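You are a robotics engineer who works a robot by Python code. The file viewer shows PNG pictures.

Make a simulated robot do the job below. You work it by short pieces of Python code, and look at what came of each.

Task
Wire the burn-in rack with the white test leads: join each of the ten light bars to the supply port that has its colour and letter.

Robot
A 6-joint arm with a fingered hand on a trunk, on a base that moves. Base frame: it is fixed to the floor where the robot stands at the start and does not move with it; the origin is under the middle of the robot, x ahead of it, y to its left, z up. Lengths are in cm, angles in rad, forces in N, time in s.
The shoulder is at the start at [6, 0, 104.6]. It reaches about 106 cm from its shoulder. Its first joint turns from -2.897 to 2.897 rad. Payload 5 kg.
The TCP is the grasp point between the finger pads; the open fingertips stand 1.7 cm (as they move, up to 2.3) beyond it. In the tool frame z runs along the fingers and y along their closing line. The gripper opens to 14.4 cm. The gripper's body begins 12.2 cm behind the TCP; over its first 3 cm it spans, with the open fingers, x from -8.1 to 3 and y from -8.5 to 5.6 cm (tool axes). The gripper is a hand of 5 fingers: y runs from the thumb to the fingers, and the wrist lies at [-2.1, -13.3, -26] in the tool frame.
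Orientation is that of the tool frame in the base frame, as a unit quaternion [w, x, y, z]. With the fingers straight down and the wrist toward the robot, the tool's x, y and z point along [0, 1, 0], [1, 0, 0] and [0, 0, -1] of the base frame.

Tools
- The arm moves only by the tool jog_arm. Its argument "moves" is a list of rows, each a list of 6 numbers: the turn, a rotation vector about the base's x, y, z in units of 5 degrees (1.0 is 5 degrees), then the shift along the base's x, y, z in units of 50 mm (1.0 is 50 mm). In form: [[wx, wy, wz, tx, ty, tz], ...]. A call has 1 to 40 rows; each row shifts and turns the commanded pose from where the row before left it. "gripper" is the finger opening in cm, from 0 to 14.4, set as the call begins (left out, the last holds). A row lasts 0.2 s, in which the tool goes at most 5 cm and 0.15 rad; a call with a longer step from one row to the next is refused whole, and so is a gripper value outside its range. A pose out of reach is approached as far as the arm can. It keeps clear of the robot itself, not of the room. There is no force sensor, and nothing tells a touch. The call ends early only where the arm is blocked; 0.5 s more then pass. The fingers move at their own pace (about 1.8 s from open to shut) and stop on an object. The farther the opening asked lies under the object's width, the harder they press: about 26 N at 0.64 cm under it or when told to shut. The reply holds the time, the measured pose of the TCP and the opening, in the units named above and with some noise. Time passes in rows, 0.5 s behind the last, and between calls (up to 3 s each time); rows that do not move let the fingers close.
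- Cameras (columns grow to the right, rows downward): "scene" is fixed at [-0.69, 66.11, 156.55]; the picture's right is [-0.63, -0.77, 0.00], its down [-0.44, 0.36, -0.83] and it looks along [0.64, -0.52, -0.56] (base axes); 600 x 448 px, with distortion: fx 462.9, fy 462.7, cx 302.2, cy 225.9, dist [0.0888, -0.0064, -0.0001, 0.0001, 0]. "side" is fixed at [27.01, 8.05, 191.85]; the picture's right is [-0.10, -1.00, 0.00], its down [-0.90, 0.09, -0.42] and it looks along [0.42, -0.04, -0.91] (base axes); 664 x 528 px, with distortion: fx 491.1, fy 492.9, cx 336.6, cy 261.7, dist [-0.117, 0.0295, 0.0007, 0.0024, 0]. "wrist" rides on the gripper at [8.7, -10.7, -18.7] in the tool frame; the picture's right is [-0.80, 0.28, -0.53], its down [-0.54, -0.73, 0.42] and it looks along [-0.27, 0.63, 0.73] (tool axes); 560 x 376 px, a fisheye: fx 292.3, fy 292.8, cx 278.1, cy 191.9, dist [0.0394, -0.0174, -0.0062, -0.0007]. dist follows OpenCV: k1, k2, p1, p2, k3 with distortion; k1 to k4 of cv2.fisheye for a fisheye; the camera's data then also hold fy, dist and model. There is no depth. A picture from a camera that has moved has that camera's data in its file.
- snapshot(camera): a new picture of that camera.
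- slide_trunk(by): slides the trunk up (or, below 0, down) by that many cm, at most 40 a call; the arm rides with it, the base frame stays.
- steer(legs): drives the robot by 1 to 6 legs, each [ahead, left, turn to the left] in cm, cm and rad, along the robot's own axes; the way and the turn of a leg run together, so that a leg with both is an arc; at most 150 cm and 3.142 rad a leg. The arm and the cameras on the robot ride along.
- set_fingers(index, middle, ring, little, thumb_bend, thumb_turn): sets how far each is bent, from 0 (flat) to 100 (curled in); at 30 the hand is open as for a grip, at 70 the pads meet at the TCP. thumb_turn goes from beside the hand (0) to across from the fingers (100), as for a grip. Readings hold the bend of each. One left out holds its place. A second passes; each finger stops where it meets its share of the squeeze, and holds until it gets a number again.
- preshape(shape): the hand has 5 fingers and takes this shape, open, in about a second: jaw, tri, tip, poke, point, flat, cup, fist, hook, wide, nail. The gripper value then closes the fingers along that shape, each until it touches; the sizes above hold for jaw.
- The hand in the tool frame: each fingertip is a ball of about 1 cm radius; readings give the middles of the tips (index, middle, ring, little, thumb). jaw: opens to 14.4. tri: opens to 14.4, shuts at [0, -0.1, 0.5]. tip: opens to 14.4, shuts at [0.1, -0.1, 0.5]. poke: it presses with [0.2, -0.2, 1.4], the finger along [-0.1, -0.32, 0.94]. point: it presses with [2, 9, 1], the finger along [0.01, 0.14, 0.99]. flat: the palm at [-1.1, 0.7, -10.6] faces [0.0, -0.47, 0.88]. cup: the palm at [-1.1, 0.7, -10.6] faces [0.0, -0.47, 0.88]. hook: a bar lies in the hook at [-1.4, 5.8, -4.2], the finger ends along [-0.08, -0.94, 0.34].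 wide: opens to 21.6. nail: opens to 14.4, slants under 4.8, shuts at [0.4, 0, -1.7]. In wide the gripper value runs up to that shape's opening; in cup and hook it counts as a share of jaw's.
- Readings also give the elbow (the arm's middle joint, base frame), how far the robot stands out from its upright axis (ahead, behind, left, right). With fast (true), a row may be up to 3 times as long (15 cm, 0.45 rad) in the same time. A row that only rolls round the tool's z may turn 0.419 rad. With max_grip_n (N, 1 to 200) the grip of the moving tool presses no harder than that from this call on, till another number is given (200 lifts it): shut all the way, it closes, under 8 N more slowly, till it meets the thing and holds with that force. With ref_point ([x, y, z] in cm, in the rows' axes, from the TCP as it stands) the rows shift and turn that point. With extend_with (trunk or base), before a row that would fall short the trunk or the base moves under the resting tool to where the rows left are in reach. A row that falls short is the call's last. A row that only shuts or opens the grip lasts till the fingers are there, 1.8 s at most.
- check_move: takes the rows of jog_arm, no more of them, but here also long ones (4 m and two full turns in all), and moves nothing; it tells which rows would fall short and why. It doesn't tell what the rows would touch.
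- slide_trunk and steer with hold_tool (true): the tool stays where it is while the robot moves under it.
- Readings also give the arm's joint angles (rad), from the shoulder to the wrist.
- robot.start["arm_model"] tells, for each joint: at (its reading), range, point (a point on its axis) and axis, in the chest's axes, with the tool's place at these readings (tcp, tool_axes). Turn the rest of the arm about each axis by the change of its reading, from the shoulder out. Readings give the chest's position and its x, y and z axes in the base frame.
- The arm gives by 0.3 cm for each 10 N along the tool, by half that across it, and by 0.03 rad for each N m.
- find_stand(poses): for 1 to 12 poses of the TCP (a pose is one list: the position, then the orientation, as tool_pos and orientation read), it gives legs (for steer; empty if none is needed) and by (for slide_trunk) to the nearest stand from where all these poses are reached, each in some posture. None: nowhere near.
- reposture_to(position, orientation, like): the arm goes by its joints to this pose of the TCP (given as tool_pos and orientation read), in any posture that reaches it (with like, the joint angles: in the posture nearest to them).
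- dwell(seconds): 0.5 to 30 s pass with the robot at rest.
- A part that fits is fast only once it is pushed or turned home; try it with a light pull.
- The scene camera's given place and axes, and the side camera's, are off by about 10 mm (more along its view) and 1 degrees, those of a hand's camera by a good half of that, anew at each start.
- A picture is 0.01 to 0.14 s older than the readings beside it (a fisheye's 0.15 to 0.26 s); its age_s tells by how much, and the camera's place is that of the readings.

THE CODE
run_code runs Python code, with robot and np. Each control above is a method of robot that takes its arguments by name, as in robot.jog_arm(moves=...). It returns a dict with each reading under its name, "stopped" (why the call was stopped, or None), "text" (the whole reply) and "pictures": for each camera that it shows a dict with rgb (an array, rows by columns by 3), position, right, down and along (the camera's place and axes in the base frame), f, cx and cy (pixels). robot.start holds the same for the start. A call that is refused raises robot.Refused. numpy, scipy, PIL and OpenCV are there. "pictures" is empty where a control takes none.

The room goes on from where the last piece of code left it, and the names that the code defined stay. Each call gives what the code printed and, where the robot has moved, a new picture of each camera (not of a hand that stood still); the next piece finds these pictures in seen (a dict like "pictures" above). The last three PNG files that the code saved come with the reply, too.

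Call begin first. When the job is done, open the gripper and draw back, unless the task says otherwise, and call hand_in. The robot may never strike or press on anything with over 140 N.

Request:
begin()

```text
The code runs in /workdir/runs/start0.
t: 0.0
tool_pos: [39.29, -32.56, 110.11]
orientation: [-0.001, 0.707, 0.707, 0.0]
grip_width: 14.38
shape: jaw
bend: [30.0, 30.0, 30.0, 30.0, 30.0, 97.0]
fingertips: [[0.85, 8.08, 0.52], [-1.62, 8.26, 0.54], [-3.87, 8.31, 0.0], [-6.11, 7.96, -2.6], [0.01, -8.29, 0.34]]
joint angles: [1.049, -0.138, 0.0, 1.901, 0.255, 1.306, -1.621]
elbow: [5.37, 0.75, 140.21]
trunk travel left (down, up): [-45.5, 13.5]
robot x, y, heading: [0.23, -0.35, -0.003]
stands out: [50.0, 31.9, 31.9, 41.5]
chest position: [-0.01, -0.06, 104.66]
chest axes: [[1.0, 0.0, -0.0002], [0.0, 1.0, 0.0003], [0.0002, -0.0003, 1.0]]
at 0 s; pictures: scene, wrist, side
```

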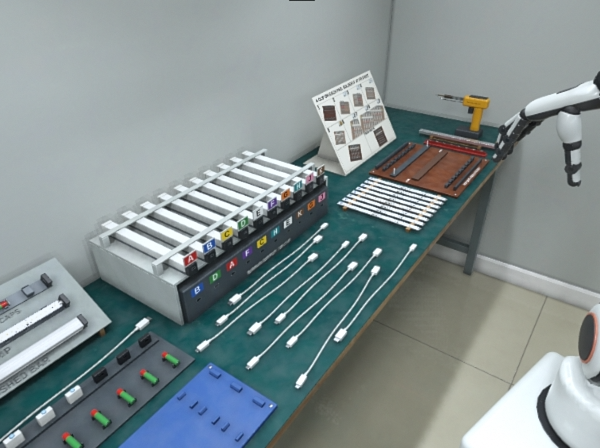

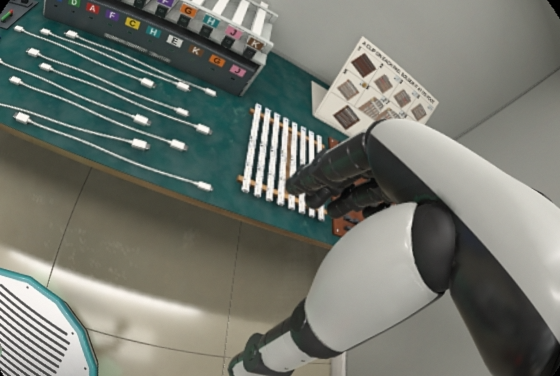

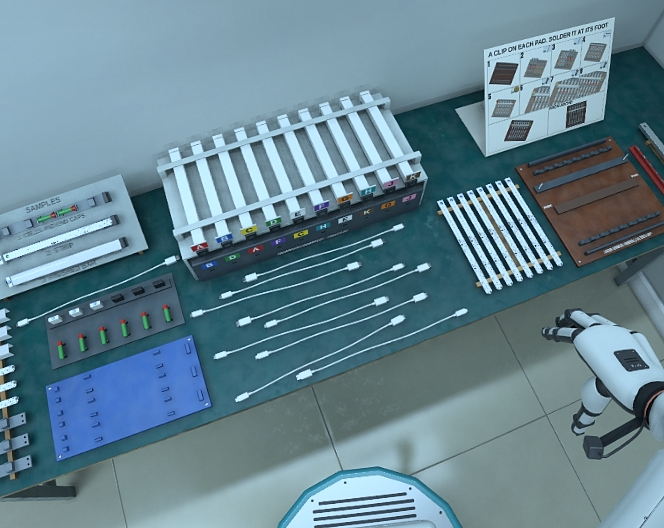

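```python
import numpy as np, cv2, os
from PIL import Image
print(os.getcwd())
st=robot.start
for k,v in st.items():
    if k!='pictures': print(k, v)
for k,p in st['pictures'].items():
    print(k,{a:b for a,b in p.items() if a!='rgb'})
def crop(img,box,s,name):
    x0,y0,x1,y1=box
    im=cv2.resize(img[y0:y1,x0:x1],None,fx=s,fy=s,interpolation=cv2.INTER_CUBIC)
    Image.fromarray(im).save(name)
crop(st['pictures']['side']['rgb'],(140,70,480,420),3.5,'a.png')
crop(st['pictures']['scene']['rgb'],(80,130,440,400),3.5,'b.png')
crop(st['pictures']['wrist']['rgb'],(0,0,300,220),4,'c.png')
```

```text
/workdir/runs/start0
stopped None
text t: 0.0
tool_pos: [39.29, -32.56, 110.11]
orientation: [-0.001, 0.707, 0.707, 0.0]
grip_width: 14.38
shape: jaw
bend: [30.0, 30.0, 30.0, 30.0, 30.0, 97.0]
fingertips: [[0.85, 8.08, 0.52], [-1.62, 8.26, 0.54], [-3.87, 8.31, 0.0], [-6.11, 7.96, -2.6], [0.01, -8.29, 0.34]]
joint angles: [1.049, -0.138, 0.0, 1.901, 0.255, 1.306, -1.621]
elbow: [5.37, 0.75, 140.21]
trunk travel left (down, up): [-45.5, 13.5]
robot x, y, heading: [0.23, -0.35, -0.003]
stands out: [50.0, 31.9, 31.9, 41.5]
chest position: [-0.01, -0.06, 104.66]
chest axes: [[1.0, 0.0, -0.0002], [0.0, 1.0, 0.0003], [0.0002, -0.0003, 1.0]]
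t 0.0
tool_pos [39.29, -32.56, 110.11]
orientation [-0.001, 0.707, 0.707, 0.0]
grip_width 14.38
shape jaw
bend [30.0, 30.0, 30.0, 30.0, 30.0, 97.0]
fingertips [[0.85, 8.08, 0.52], [-1.62, 8.26, 0.54], [-3.87, 8.31, 0.0], [-6.11, 7.96, -2.6], [0.01, -8.29, 0.34]]
joint angles [1.049, -0.138, 0.0, 1.901, 0.255, 1.306, -1.621]
elbow [5.37, 0.75, 140.21]
trunk travel left (down, up) [-45.5, 13.5]
robot x, y, heading [0.23, -0.35, -0.003]
stands out [50.0, 31.9, 31.9, 41.5]
chest position [-0.01, -0.06, 104.66]
chest axes [[1.0, 0.0, -0.0002], [0.0, 1.0, 0.0003], [0.0002, -0.0003, 1.0]]
arm_model {'at': [1.04982, -0.13823, 0.0, 1.90014, 0.25517, 1.3062, -1.62124], 'range': [[-2.86234, 2.86234], [-1.46608, 2.05949], [0.0, 0.0], [0.03491, 2.56563], [-2.86234, 2.86234], [-2.86234, 2.86234], [-3.00197, 3.00197]], 'point': [[5.98, 0.03, -17.14], [5.98, 0.04, 0.03], [5.25, 1.31, 10.54], [5.48, 0.91, 35.6], [12.27, -10.91, 36.95], [25.9, -34.67, 31.66], [30.11, -34.68, 26.07]], 'axis': [[0.0002, -0.0003, -1.0], [0.8673, 0.4978, 0.0], [0.0, 0.0, 0.0], [0.8673, 0.4978, 0.0], [0.4888, -0.8516, -0.1897], [0.9918, -0.0448, 0.1197], [0.6007, -0.0012, -0.7995]], 'slides': [False, False, False, False, False, False, False], 'tcp': [39.2, -32.57, 5.62], 'tool_axes': [[0.0011, 1.0, -0.0007], [1.0, -0.0011, -0.0014], [-0.0014, -0.0007, -1.0]]}
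scene {'position': array([ -0.69,  66.11, 156.55]), 'right': array([-0.6343, -0.7731,  0.    ]), 'down': array([-0.4367,  0.3583, -0.8252]), 'along': array([ 0.6379, -0.5234, -0.5649]), 'f': 462.9, 'cx': 302.2, 'cy': 225.9, 'fy': 462.7, 'dist': array([ 0.0888, -0.0064, -0.0001,  0.0001,  0.    ]), 'model': 'radial', 'age_s': 0.112}
wrist {'position': array([ 28.62, -23.93, 128.91]), 'right': array([ 0.2848, -0.7961,  0.534 ]), 'down': array([-0.7257, -0.5431, -0.4225]), 'along': array([ 0.6263, -0.2671, -0.7323]), 'f': 292.3, 'cx': 278.1, 'cy': 191.9, 'fy': 292.8, 'dist': array([ 0.0394, -0.0174, -0.0062, -0.0007]), 'model': 'fisheye', 'age_s': 0.202}
side {'position': array([ 27.01,   8.05, 191.85]), 'right': array([-0.0981, -0.9952,  0.    ]), 'down': array([-0.9026,  0.0889, -0.4211]), 'along': array([ 0.4191, -0.0413, -0.907 ]), 'f': 491.1, 'cx': 336.6, 'cy': 261.7, 'fy': 492.9, 'dist': array([-0.117 ,  0.0295,  0.0007,  0.0024,  0.    ]), 'model': 'radial', 'age_s': 0.115}
at 0 s; pictures: a.png, b.png, c.png
```

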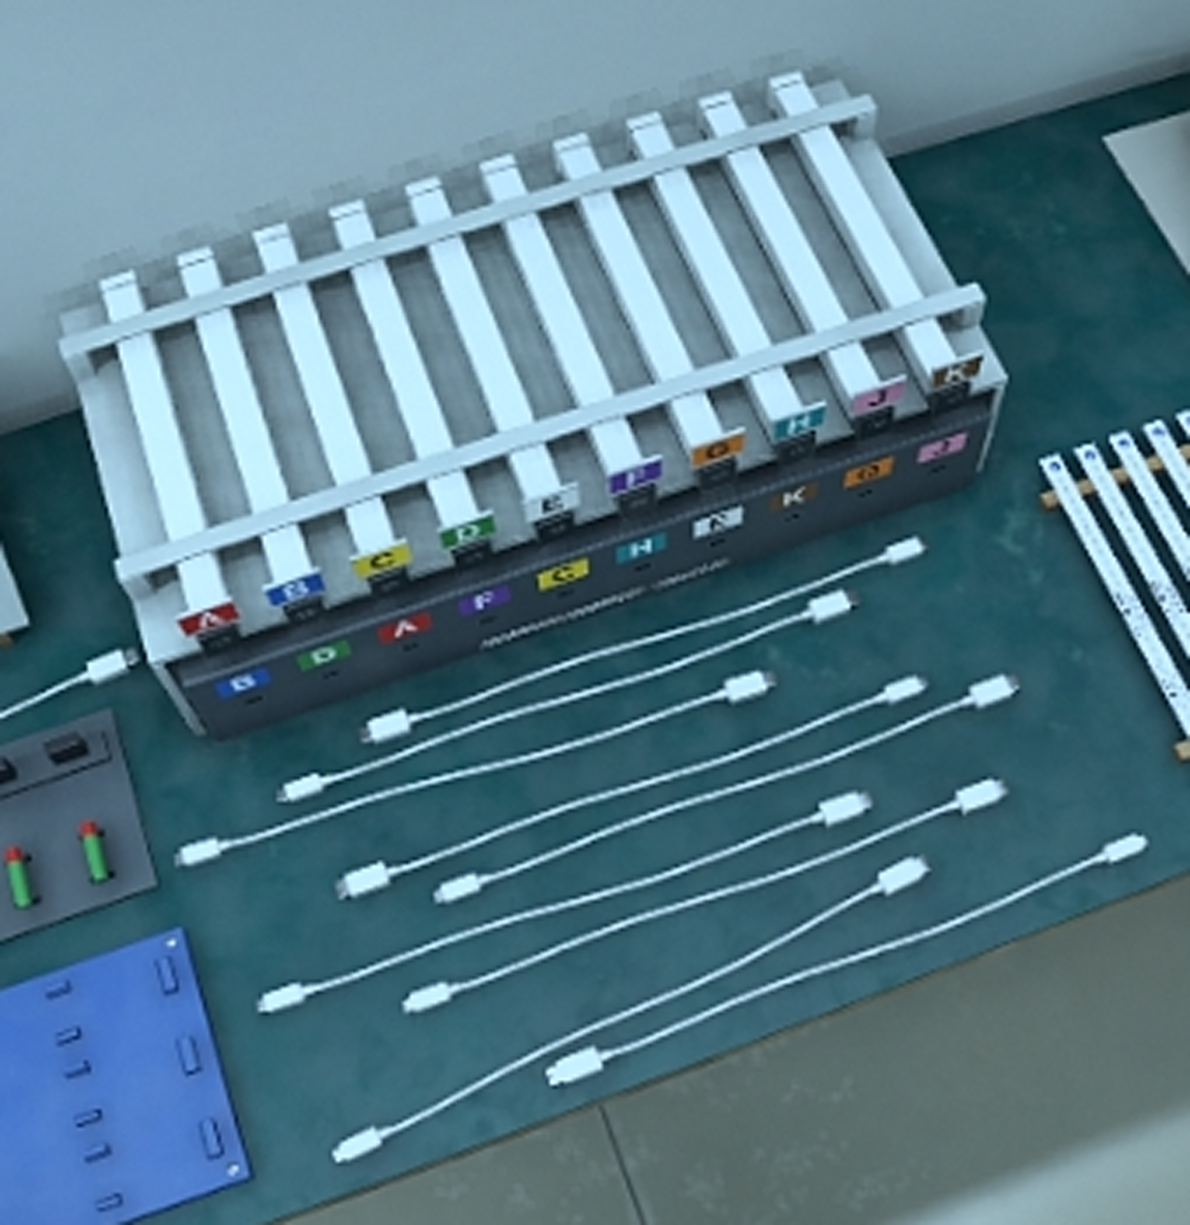

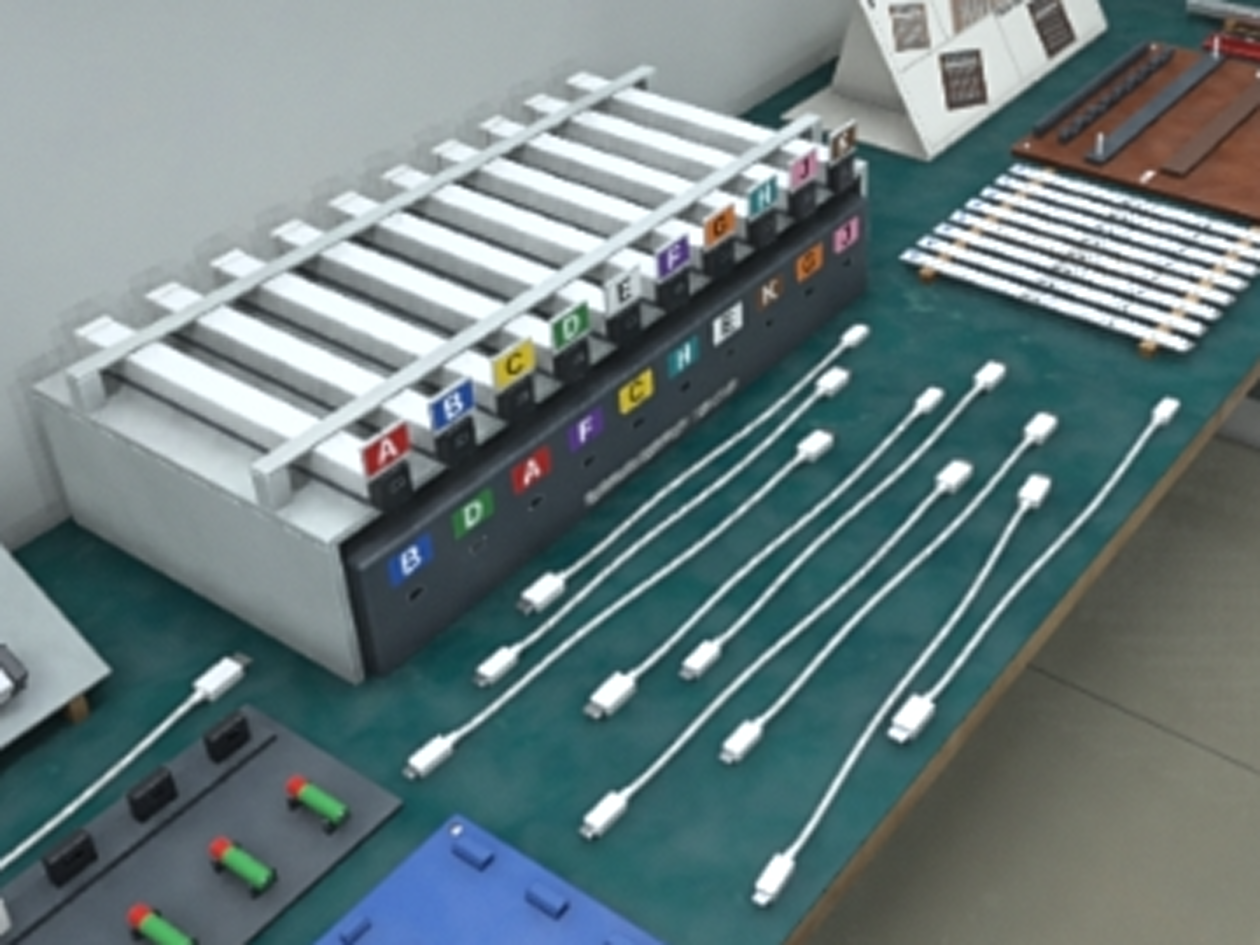

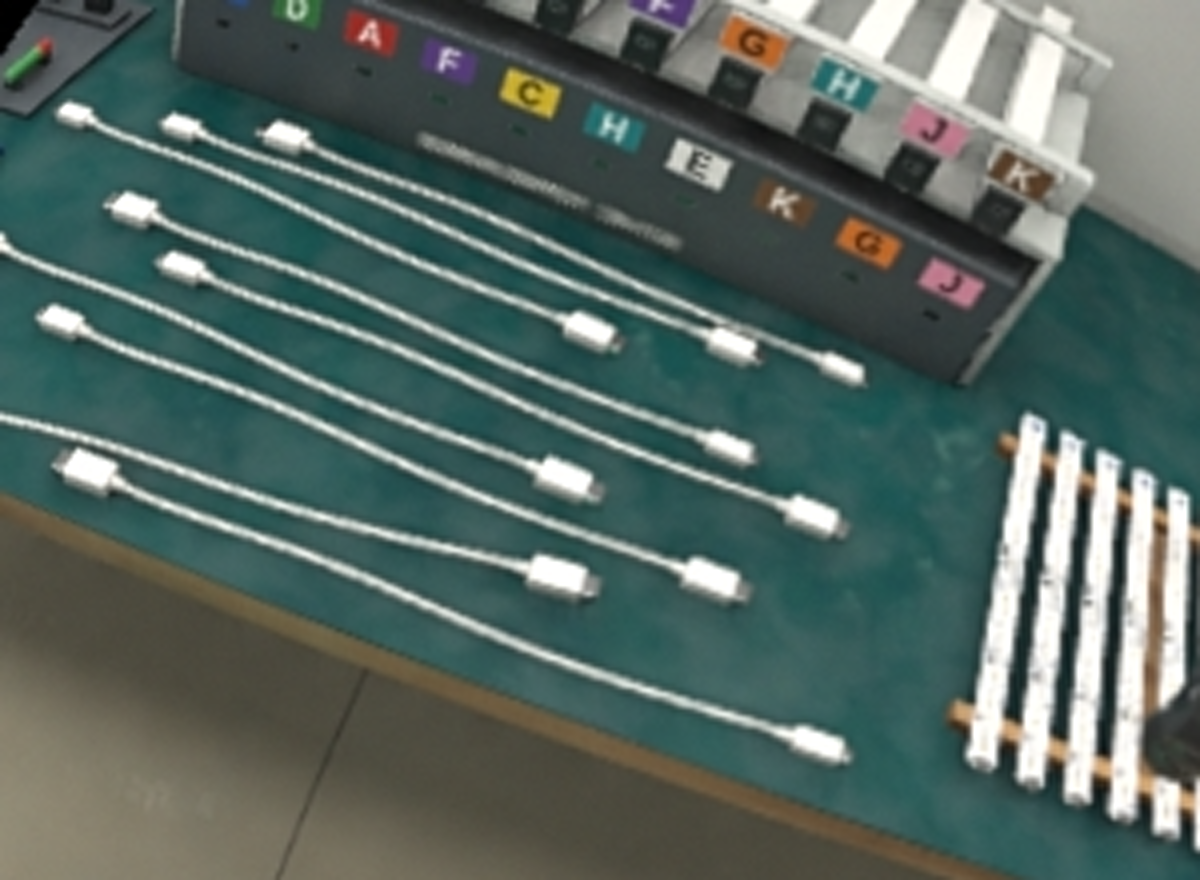

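```python
import time
from scipy.spatial.transform import Rotation as Rot
from scipy.optimize import least_squares
np.set_printoptions(precision=3,suppress=True,linewidth=160)
def camK(c): return np.array([[c['f'],0,c['cx']],[0,c.get('fy',c['f']),c['cy']],[0,0,1.]])
def camR(c):
    R=np.array([c['right'],c['down'],c['along']],float)
    u,s,vt=np.linalg.svd(R); return u@vt
def proj(c,P):
    P=np.atleast_2d(np.array(P,float))
    X=(P-c['position'])@camR(c).T
    if c['model']=='fisheye':
        r=np.hypot(X[:,0],X[:,1]); th=np.arctan2(r,X[:,2]); k=c['dist']
        td=th*(1+k[0]*th**2+k[1]*th**4+k[2]*th**6+k[3]*th**8)
        s=td/np.maximum(r,1e-12)
        return np.c_[c['f']*X[:,0]*s+c['cx'],c['fy']*X[:,1]*s+c['cy']]
    uv,_=cv2.projectPoints(X.reshape(-1,1,3),np.zeros(3),np.zeros(3),camK(c),np.array(c['dist'],float))
    return uv.reshape(-1,2)
def ray(c,uv):
    uv=np.array(uv,float).reshape(-1,1,2)
    if c['model']=='fisheye':
        x=(uv[:,0,0]-c['cx'])/c['f']; y=(uv[:,0,1]-c['cy'])/c['fy']
        td=np.hypot(x,y); th=td.copy(); k=c['dist']
        for i in range(12):
            f=th*(1+k[0]*th**2+k[1]*th**4+k[2]*th**6+k[3]*th**8)-td
            df=1+3*k[0]*th**2+5*k[1]*th**4+7*k[2]*th**6+9*k[3]*th**8
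            th=th-f/df
        s=np.sin(th)/np.maximum(td,1e-12)
        d=np.c_[x*s,y*s,np.cos(th)]
    else:
        n=cv2.undistortPointsIter(uv,camK(c),np.array(c['dist'],float),None,None,(3,50,1e-9)).reshape(-1,2)
        d=np.c_[n,np.ones(len(n))]
    d=d@camR(c); return d/np.linalg.norm(d,axis=1,keepdims=True)
def tri(obs):
    A=np.zeros((3,3));b=np.zeros(3)
    for c,uv in obs:
        d=ray(c,uv)[0]; M=np.eye(3)-np.outer(d,d); A+=M; b+=M@c['position']
    P=np.linalg.solve(A,b)
    return P,[np.round(proj(c,P)[0]-uv,1).tolist() for c,uv in obs]
def onz(c,uv,z):
    d=ray(c,uv); t=(z-c['position'][2])/d[:,2]
    return c['position']+d*t[:,None]
S0=st['pictures']
def ua(x,y): return np.array([140+(x+.5)/3.5-.5,70+(y+.5)/3.5-.5])
def ub(x,y): return np.array([80+(x+.5)/3.5-.5,130+(y+.5)/3.5-.5])
def uc(x,y): return np.array([(x+.5)/4-.5,(y+.5)/4-.5])
feat={'barA':((209,620),(387,449),None),'barK':((957,372),(843,143),(1021,176)),'barG':((718,449),(719,226),(754,45)),
'supB':((243,684),(410,560),None),'supJ':((942,447),(846,235),(952,283)),'supA':((405,627),(531,471),(370,33)),'supC':((563,574),(636,391),(529,92)),
'pB':((253,699),(416,594),(222,22)),'pJ':((938,468),(847,262),(932,316)),
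'L1big':((388,725),(543,591),(285,137)),'L1s':((905,549),(855,335),(843,368)),
'L9big':((577,1066),(913,716),(90,472)),'L9s':((1125,849),(1166,410),(820,744)),
'L8big':((901,876),(1034,491),(558,577)),'L8s':((360,1144),(775,877),None)}
for k,(a,b,c) in feat.items():
    o=[(S0['side'],ua(*a)),(S0['scene'],ub(*b))]
    if c: o.append((S0['wrist'],uc(*c)))
    print(k,*tri(o))
```

```text
barA [79.217 33.945 92.066] [[2.4, 2.7], [-3.3, -1.7]]
barK [ 93.448 -17.389  92.38 ] [[0.7, 2.1], [-2.3, -4.4], [-2.5, 3.3]]
barG [88.612 -0.134 92.565] [[0.7, 2.3], [-2.6, -4.3], [-1.9, 3.1]]
supB [78.807 33.863 82.815] [[2.3, 2.6], [-3.3, -1.6]]
supJ [ 93.105 -17.558  83.158] [[0.9, 2.0], [-2.6, -4.0], [-2.1, 3.1]]
supA [81.48  22.661 83.93 ] [[0.3, 3.0], [-3.2, -4.5], [-0.7, 2.7]]
supC [84.662 11.271 83.885] [[0.5, 2.7], [-3.0, -4.1], [-1.0, 2.8]]
pB [78.2   34.013 81.245] [[0.3, 3.2], [-3.5, -4.7], [-0.5, 2.5]]
pJ [ 93.05  -17.667  80.191] [[1.0, 2.2], [-2.7, -3.7], [-1.7, 2.7]]
L1big [77.292 25.071 76.606] [[0.5, 3.2], [-3.4, -3.9], [-0.2, 2.1]]
L1s [ 88.779 -14.929  75.608] [[0.7, 2.3], [-2.9, -3.7], [-1.4, 2.9]]
L9big [51.283 13.097 76.784] [[0.6, 3.1], [-3.1, -2.4], [0.4, 1.1]]
L9s [ 63.438 -27.172  75.408] [[1.0, 1.6], [-2.7, -1.9], [-1.0, 2.1]]
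L8big [ 62.774 -10.594  75.904] [[0.5, 2.3], [-2.8, -2.3], [-0.2, 2.0]]
L8s [47.63  27.652 76.045] [[1.8, 2.6], [-3.3, -1.5]]
at 0 s; pictures: none, as the robot has not moved
```

```python
L=[]
for i in range(8):
    r=robot.dwell(seconds=0.5); L.append(r['tool_pos']+r['orientation']+r['joint angles']+r['robot x, y, heading']+r['chest position'])
L=np.array(L); print(L.mean(0)); print(L.std(0)*1000)
print(r.keys())
r=robot.preshape(shape='tip'); print(r['text'])
ims=[]
def snap(cam='wrist'):
    return robot.snapshot(camera=cam)['pictures'][cam]
for g in [5,2]:
    r=robot.jog_arm(moves=[[0]*6],gripper=g); print(g,r['grip_width'],r['bend'],r['fingertips'], r['pictures'].keys())
a=snap('wrist')['rgb'];b=snap('side')['rgb'];c=snap('scene')['rgb']
r=robot.preshape(shape='nail'); print(r['text'])
for g in [4.8,4,3,2,1.5,1,0.5]:
    r=robot.jog_arm(moves=[[0]*6],gripper=g); print(g,r['grip_width'],r['bend'],r['fingertips'])
r=robot.jog_arm(moves=[[0]*6],gripper=2)
a2=snap('wrist')['rgb'];b2=snap('side')['rgb'];c2=snap('scene')['rgb']
def save(name,img): Image.fromarray(np.ascontiguousarray(img)).save(name)
def up(img,box,s): 
    x0,y0,x1,y1=[int(v) for v in box]
    return cv2.resize(img[y0:y1,x0:x1],None,fx=s,fy=s,interpolation=cv2.INTER_CUBIC)
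save('a.png',np.hstack([a,a2]))
save('b.png',np.hstack([up(b,(500,280,664,480),3),up(b2,(500,280,664,480),3)]))
save('c.png',np.hstack([up(c,(460,60,600,220),4),up(c2,(460,60,600,220),4)]))
```

```text
[ 39.29  -32.56  110.11   -0.001   0.707   0.707   0.      1.049  -0.138   0.      1.901   0.255   1.306  -1.621   0.23   -0.35   -0.003  -0.01   -0.06
 104.66 ]
[0. 0. 0. 0. 0. 0. 0. 0. 0. 0. 0. 0. 0. 0. 0. 0. 0. 0. 0. 0.]
dict_keys(['stopped', 'text', 't', 'tool_pos', 'orientation', 'grip_width', 'shape', 'bend', 'fingertips', 'joint angles', 'elbow', 'trunk travel left (down, up)', 'robot x, y, heading', 'stands out', 'chest position', 'chest axes', 'pictures'])
t: 5.0
tool_pos: [39.28, -32.56, 110.14]
orientation: [0.0, 0.707, 0.707, -0.001]
grip_width: 14.01
shape: tip
bend: [32.0, 90.0, 94.0, 93.0, 31.0, 97.0]
fingertips: [[0.08, 7.58, 0.57], [-1.34, -0.49, -6.1], [-3.57, -0.97, -7.66], [-5.18, -1.28, -8.05], [0.01, -8.29, 0.34]]
joint angles: [1.049, -0.14, 0.0, 1.901, 0.255, 1.306, -1.62]
elbow: [5.37, 0.75, 140.21]
trunk travel left (down, up): [-45.5, 13.5]
robot x, y, heading: [0.23, -0.35, -0.003]
stands out: [48.2, 31.9, 31.9, 41.5]
chest position: [-0.02, -0.05, 104.66]
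chest axes: [[1.0, 0.0, -0.0001], [0.0, 1.0, 0.0003], [0.0001, -0.0003, 1.0]]
5 4.97 [56.0, 93.0, 95.0, 96.0, 56.0, 100.0] [[-0.02, 3.46, 0.66], [-1.14, -0.62, -6.68], [-3.56, -1.0, -7.77], [-5.09, -1.18, -8.69], [0.01, -3.56, 0.43]] dict_keys([])
2 1.88 [64.0, 93.0, 95.0, 96.0, 65.0, 100.0] [[0.1, 2.04, 0.63], [-1.17, -0.55, -6.66], [-3.5, -0.97, -7.81], [-5.19, -1.26, -8.77], [-0.04, -2.13, 0.44]] dict_keys([])
t: 9.4
tool_pos: [39.29, -32.59, 110.1]
orientation: [-0.001, 0.707, 0.707, 0.0]
grip_width: 13.96
shape: nail
bend: [31.0, 93.0, 95.0, 96.0, 31.0, 97.0]
fingertips: [[0.01, 7.95, 0.51], [-1.17, -0.55, -6.66], [-3.52, -1.04, -7.87], [-5.19, -1.26, -8.77], [-0.03, -8.22, 0.24]]
joint angles: [1.051, -0.138, 0.0, 1.899, 0.255, 1.307, -1.621]
elbow: [5.2, 0.79, 140.19]
trunk travel left (down, up): [-45.5, 13.5]
robot x, y, heading: [0.23, -0.35, -0.003]
stands out: [48.4, 31.9, 31.9, 41.6]
chest position: [-0.01, -0.06, 104.66]
chest axes: [[1.0, 0.0, -0.0002], [0.0, 1.0, 0.0004], [0.0002, -0.0004, 1.0]]
4.8 4.51 [66.0, 93.0, 95.0, 96.0, 48.0, 100.0] [[0.22, 3.35, -1.65], [-1.17, -0.55, -6.66], [-3.52, -1.04, -7.87], [-5.19, -1.26, -8.77], [0.31, -3.48, -1.77]]
4 3.96 [70.0, 93.0, 95.0, 96.0, 48.0, 100.0] [[0.41, 2.93, -1.55], [-1.16, -0.5, -6.81], [-3.52, -1.04, -7.87], [-5.17, -1.06, -8.8], [0.31, -2.91, -1.74]]
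3 2.96 [71.0, 93.0, 95.0, 96.0, 48.0, 100.0] [[0.23, 2.51, -1.55], [-1.22, -0.56, -6.66], [-3.52, -1.04, -7.87], [-5.17, -1.06, -8.8], [0.32, -2.63, -1.83]]
2 1.97 [72.0, 93.0, 95.0, 96.0, 49.0, 100.0] [[0.38, 2.0, -1.58], [-1.22, -0.56, -6.66], [-3.52, -1.04, -7.87], [-5.17, -1.06, -8.8], [0.27, -2.07, -1.84]]
1.5 1.52 [73.0, 93.0, 95.0, 96.0, 51.0, 100.0] [[0.42, 1.72, -1.63], [-1.16, -0.57, -6.77], [-3.52, -1.04, -7.87], [-5.17, -1.06, -8.8], [0.3, -1.84, -1.77]]
1 1.0 [74.0, 93.0, 95.0, 96.0, 53.0, 100.0] [[0.42, 1.54, -1.59], [-1.16, -0.57, -6.77], [-3.52, -1.04, -7.87], [-5.22, -1.26, -8.8], [0.34, -1.61, -1.89]]
0.5 0.51 [74.0, 93.0, 95.0, 96.0, 55.0, 100.0] [[0.54, 1.15, -1.53], [-1.16, -0.57, -6.77], [-3.52, -1.04, -7.87], [-5.07, -1.19, -8.75], [0.3, -1.28, -1.81]]
at 18 s; pictures: scene, wrist, side, a.png, b.png, c.png
```

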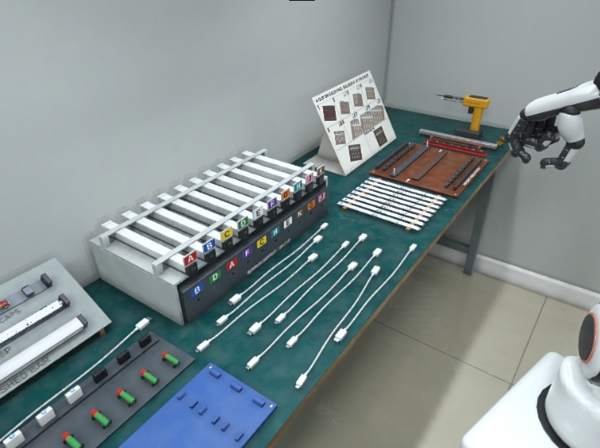

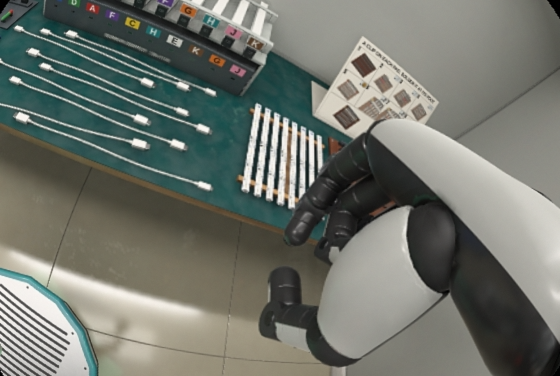

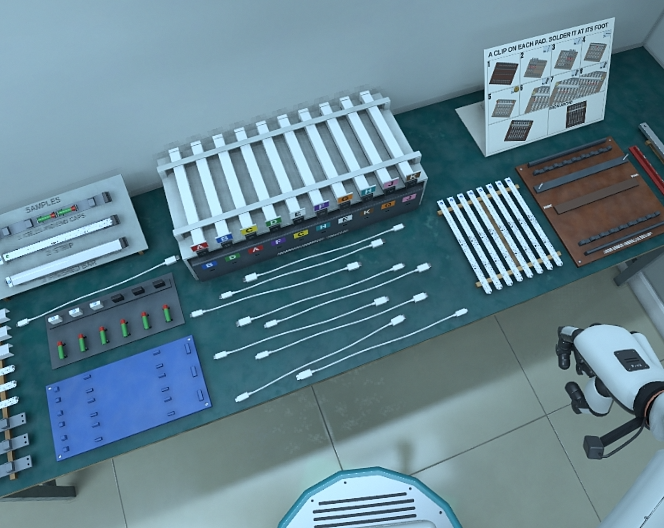

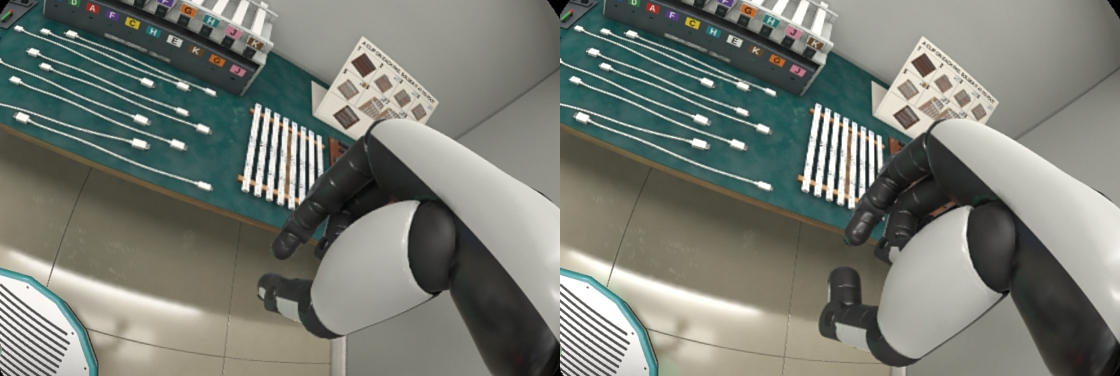

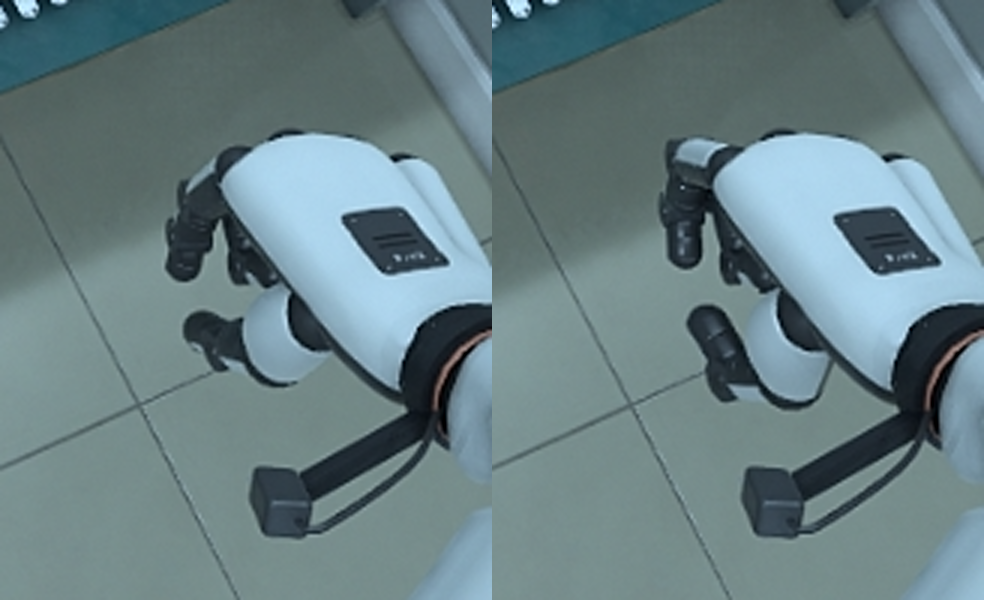

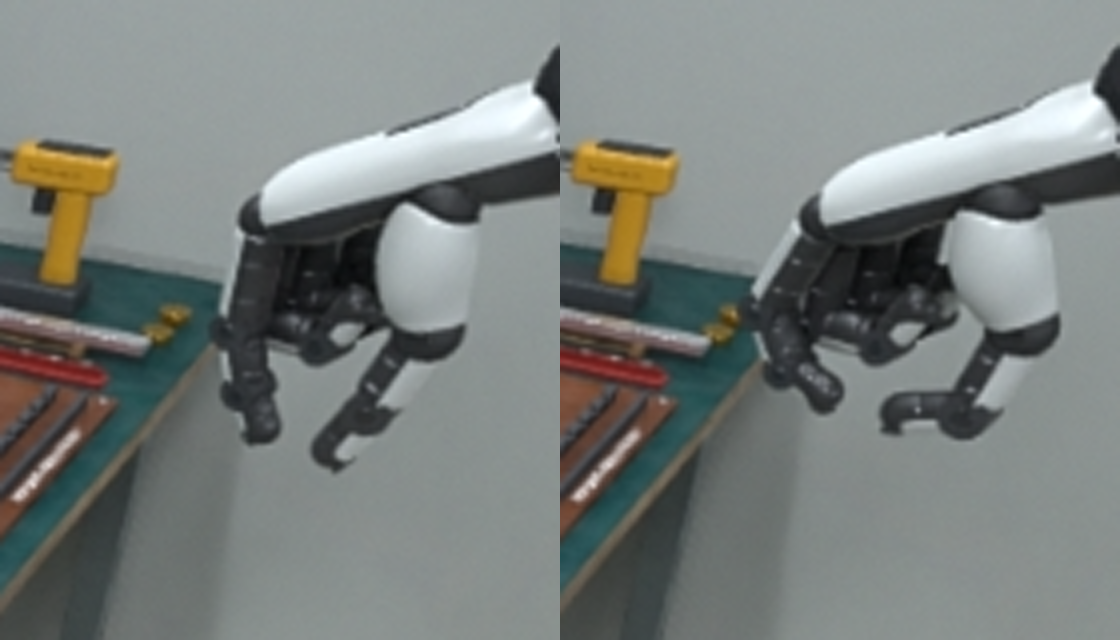

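```python
import pickle
TH=np.arctan2(0.276,0.961)
U=np.array([np.cos(TH),np.sin(TH),0]);V=np.array([-np.sin(TH),np.cos(TH),0]);Z=np.array([0,0,1.])
RK=np.c_[U,V,Z]
def W(u,v,z): return RK@np.array([u,v,z],float)
def toK(P): return np.array(P)@RK
def q2R(q): return Rot.from_quat([q[1],q[2],q[3],q[0]]).as_matrix()
def R2q(R):
    q=Rot.from_matrix(R).as_quat(); return [float(q[3]),float(q[0]),float(q[1]),float(q[2])]
def Rtool(psi,phi,roll=0):
    psi,phi=np.radians([psi,phi]); a=np.cos(psi)*U+np.sin(psi)*V
    x=a*np.cos(phi)+Z*np.sin(phi); z=a*np.sin(phi)-Z*np.cos(phi)
    return Rot.from_rotvec(a*np.radians(roll)).as_matrix()@np.c_[x,np.cross(z,x),z]
class G: pass
G.last=None
def upd(r):
    G.last=r; G.p=np.array(r['tool_pos']); G.R=q2R(r['orientation']); return r
def sync():
    r=upd(robot.dwell(seconds=0.5)); G.cp=G.p.copy(); G.cR=G.R.copy()
def mkrows(p0,R0,p1,R1,step=3.0,astep=0.12):
    rv=Rot.from_matrix(R1@R0.T).as_rotvec(); d=p1-p0
    n=int(max(1,np.ceil(np.linalg.norm(d)/step),np.ceil(np.linalg.norm(rv)/astep)))
    return [list(map(float,np.r_[rv/n/np.radians(5),d/n/5]))]*n
def goto(p=None,R=None,step=3.0,astep=0.12,grip=None,force=None,quiet=False):
    p=G.cp.copy() if p is None else np.array(p,float); R=G.cR if R is None else R
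    rows=mkrows(G.cp,G.cR,p,R,step,astep)
    kw={}
    if grip is not None: kw['gripper']=float(grip)
    if force is not None: kw['max_grip_n']=float(force)
    for i in range(0,len(rows),40):
        r=upd(robot.jog_arm(moves=rows[i:i+40],**kw)); kw={}
        if r['stopped']:
            print('STOPPED',r['stopped']); G.cp=G.p.copy(); G.cR=G.R.copy(); raise RuntimeError(r['text'])
    G.cp=p;G.cR=R
    e=G.p-p; ea=Rot.from_matrix(G.R@R.T).as_rotvec()
    if not quiet or np.linalg.norm(e)>0.4: print('at',toK(G.p),'err',toK(e),'ang',np.degrees(toK(ea)),'q',np.array(r['joint angles']))
    return r
AM=st['arm_model']
def FK(q):
    T=np.eye(4); pts=[]
    for i in range(7):
        pt=np.array(AM['point'][i]); pts.append((T@np.r_[pt,1])[:3])
        if i==2: continue
        ax=np.array(AM['axis'][i]);ax=ax/np.linalg.norm(ax)
        Rm=Rot.from_rotvec(ax*(q[i]-AM['at'][i])).as_matrix()
        M=np.eye(4);M[:3,:3]=Rm;M[:3,3]=pt-Rm@pt; T=T@M
    return (T@np.r_[AM['tcp'],1])[:3],T[:3,:3]@np.array(AM['tool_axes']).T,np.array(pts)
def chest(r=None):
    r=r or G.last; return np.array(r['chest position']),np.array(r['chest axes']).T
def IK(p,R,q0=None,ch=None):
    cp,cR=ch or chest(); q0=np.array(G.last['joint angles'] if q0 is None else q0,float)
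    idx=[0,1,3,4,5,6]
    def f(x):
        q=q0.copy();q[idx]=x; a,b,_=FK(q)
        return np.r_[cp+cR@a-p,30*Rot.from_matrix(cR@b@R.T).as_rotvec()]
    s=least_squares(f,q0[idx]); q=q0.copy();q[idx]=s.x
    return q,np.linalg.norm(s.fun)
robot.preshape(shape='tip')
r=robot.jog_arm(moves=[[0]*6],gripper=3)
r=upd(robot.steer(legs=[[0,0,float(TH)+0.003],[9,-5,0]])); print(r['text'])
sync()
print(toK(G.p), toK(chest()[0]))
a,b,_=FK(r['joint angles']); cp,cR=chest(); print(cp+cR@a-G.p)
for psi,phi,P in [(90,0,(55,-15,100)),(45,30,(60,-15,95)),(0,45,(70,-15,90)),(0,45,(82,11,81)),(0,45,(82,-43,81)),(0,45,(82,-43,89)),(90,45,(80,3,76.5)),(-90,45,(80,-38,76.5)),(-90,45,(55,-43,76.5)),(90,45,(53,13,76.5))]:
    q=np.array(r['joint angles'])
    for t in np.linspace(0,1,8)[1:]:
        q,e=IK(G.p+(W(*P)-G.p)*t,Rtool(90+(psi-90)*t,phi*t),q)
    print(psi,phi,P,q,round(e,3))
```

```text
t: 23.7
tool_pos: [56.43, -22.7, 110.11]
orientation: [0.0, 0.601, 0.8, 0.0]
grip_width: 2.97
shape: tip
bend: [61.0, 93.0, 95.0, 96.0, 61.0, 100.0]
fingertips: [[-0.01, 2.32, 0.58], [-1.18, -0.52, -6.66], [-3.5, -0.94, -7.72], [-5.17, -1.1, -8.77], [0.05, -2.56, 0.37]]
joint angles: [1.051, -0.136, 0.0, 1.899, 0.255, 1.307, -1.621]
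elbow: [14.81, 0.24, 140.06]
trunk travel left (down, up): [-45.5, 13.5]
robot x, y, heading: [9.56, -2.02, 0.287]
stands out: [45.4, 31.9, 31.9, 41.6]
chest position: [9.77, -2.34, 104.43]
chest axes: [[0.9599, 0.2804, -0.0003], [-0.2804, 0.9599, 0.0004], [0.0004, -0.0003, 1.0]]
[ 47.969 -37.405 110.12 ] [  8.754  -4.949 104.43 ]
[ 0.111  0.035 -0.138]
90 0 (55, -15, 100) [ 0.432 -0.384  0.     2.363  0.268  0.708 -0.909] 0.0
45 30 (60, -15, 95) [ 0.421 -0.295  0.     2.552  1.004  0.207 -0.487] 0.0
0 45 (70, -15, 90) [-0.086  0.157  0.     2.394  1.626 -0.838  0.519] 0.0
0 45 (82, 11, 81) [-0.548  0.753  0.     1.717 -1.621  1.167  3.038] 0.0
0 45 (82, -43, 81) [ 0.487  0.711  0.     1.798  3.764  0.478 -2.739] 0.0
0 45 (82, -43, 89) [ 0.487  0.554  0.     1.812  1.126 -0.372  0.308] 0.0
90 45 (80, 3, 76.5) [ 0.232  0.807  0.     1.776  1.467  0.89  -1.656] 0.0
-90 45 (80, -38, 76.5) [ 0.167  1.595  0.     0.205 -1.696  2.401  2.278] 2.652
-90 45 (55, -43, 76.5) [ 0.332  0.865  0.     1.653 -1.32   1.595  3.139] 0.0
90 45 (53, 13, 76.5) [ 0.086  0.469  0.     2.633  1.987  1.106 -2.375] 0.0
at 24 s; pictures: scene, wrist, side
```

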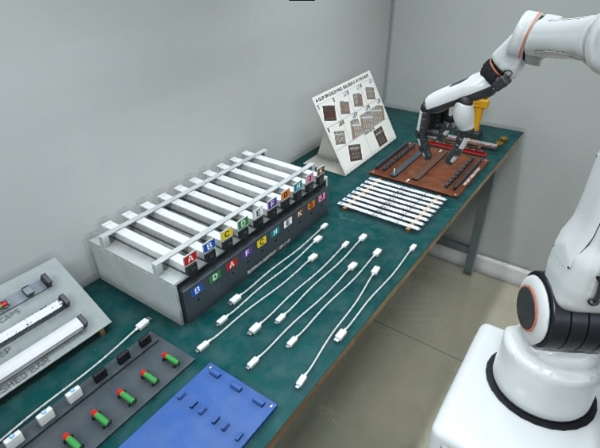

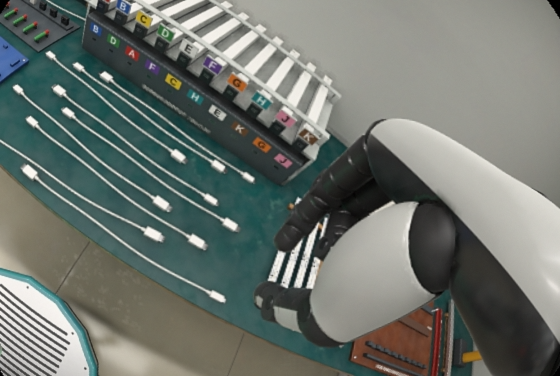

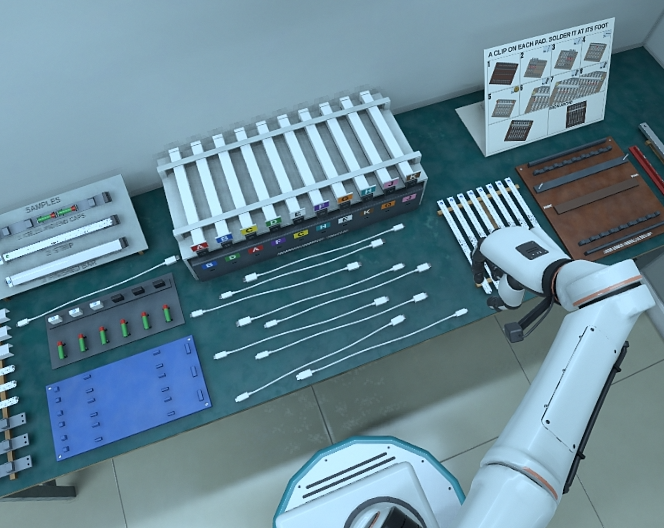

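```python
G.views=[]
def look(tag=''):
    r=robot.snapshot(camera='wrist'); c=dict(r['pictures']['wrist']); c['tag']=tag
    c['tp']=G.p.copy();c['tR']=G.R.copy();c['q']=np.array(G.last['joint angles']);c['tips']=np.array(G.last['fingertips']);c['gw']=G.last['grip_width']
    c['id']=len(G.views); G.views.append(c); return c
r=robot.snapshot(camera='wrist'); print(r.keys())
goto(W(62,-30,98),Rtool(90,0)); a=look()
goto(W(72,-30,92),Rtool(75,0)); b=look()
goto(W(74,-15,88),Rtool(60,10)); c=look()
goto(W(74,0,88),Rtool(45,20)); d=look()
save('a.png',up(np.vstack([np.hstack([a['rgb'],b['rgb']]),np.hstack([c['rgb'],d['rgb']])]),(0,0,1120,752),1.5))
save('b.png',up(c['rgb'],(0,0,380,300),3.5))
```

```text
dict_keys(['stopped', 'text', 'taken', 'pictures'])
at [ 62.289 -30.073  98.08 ] err [ 0.289 -0.073  0.08 ] ang [0.    0.    0.144] q [ 0.679  0.049  0.     2.007  0.456  0.773 -1.319]
at [ 72.152 -29.93   92.1  ] err [0.152 0.07  0.1  ] ang [ 0.017  0.668 -0.052] q [ 0.499  0.284  0.     1.866  0.248  0.452 -0.639]
at [ 74.179 -15.01   87.9  ] err [ 0.179 -0.01  -0.1  ] ang [-0.005  0.071  0.205] q [ 0.209  0.246  0.     2.063 -0.372  0.204  0.618]
at [74.217  0.013 87.93 ] err [ 0.217  0.013 -0.07 ] ang [-0.114 -0.085  0.   ] q [-0.15   0.211  0.     2.157 -1.351  0.407  2.068]
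at 31 s; pictures: scene, wrist, side, a.png, b.png
```

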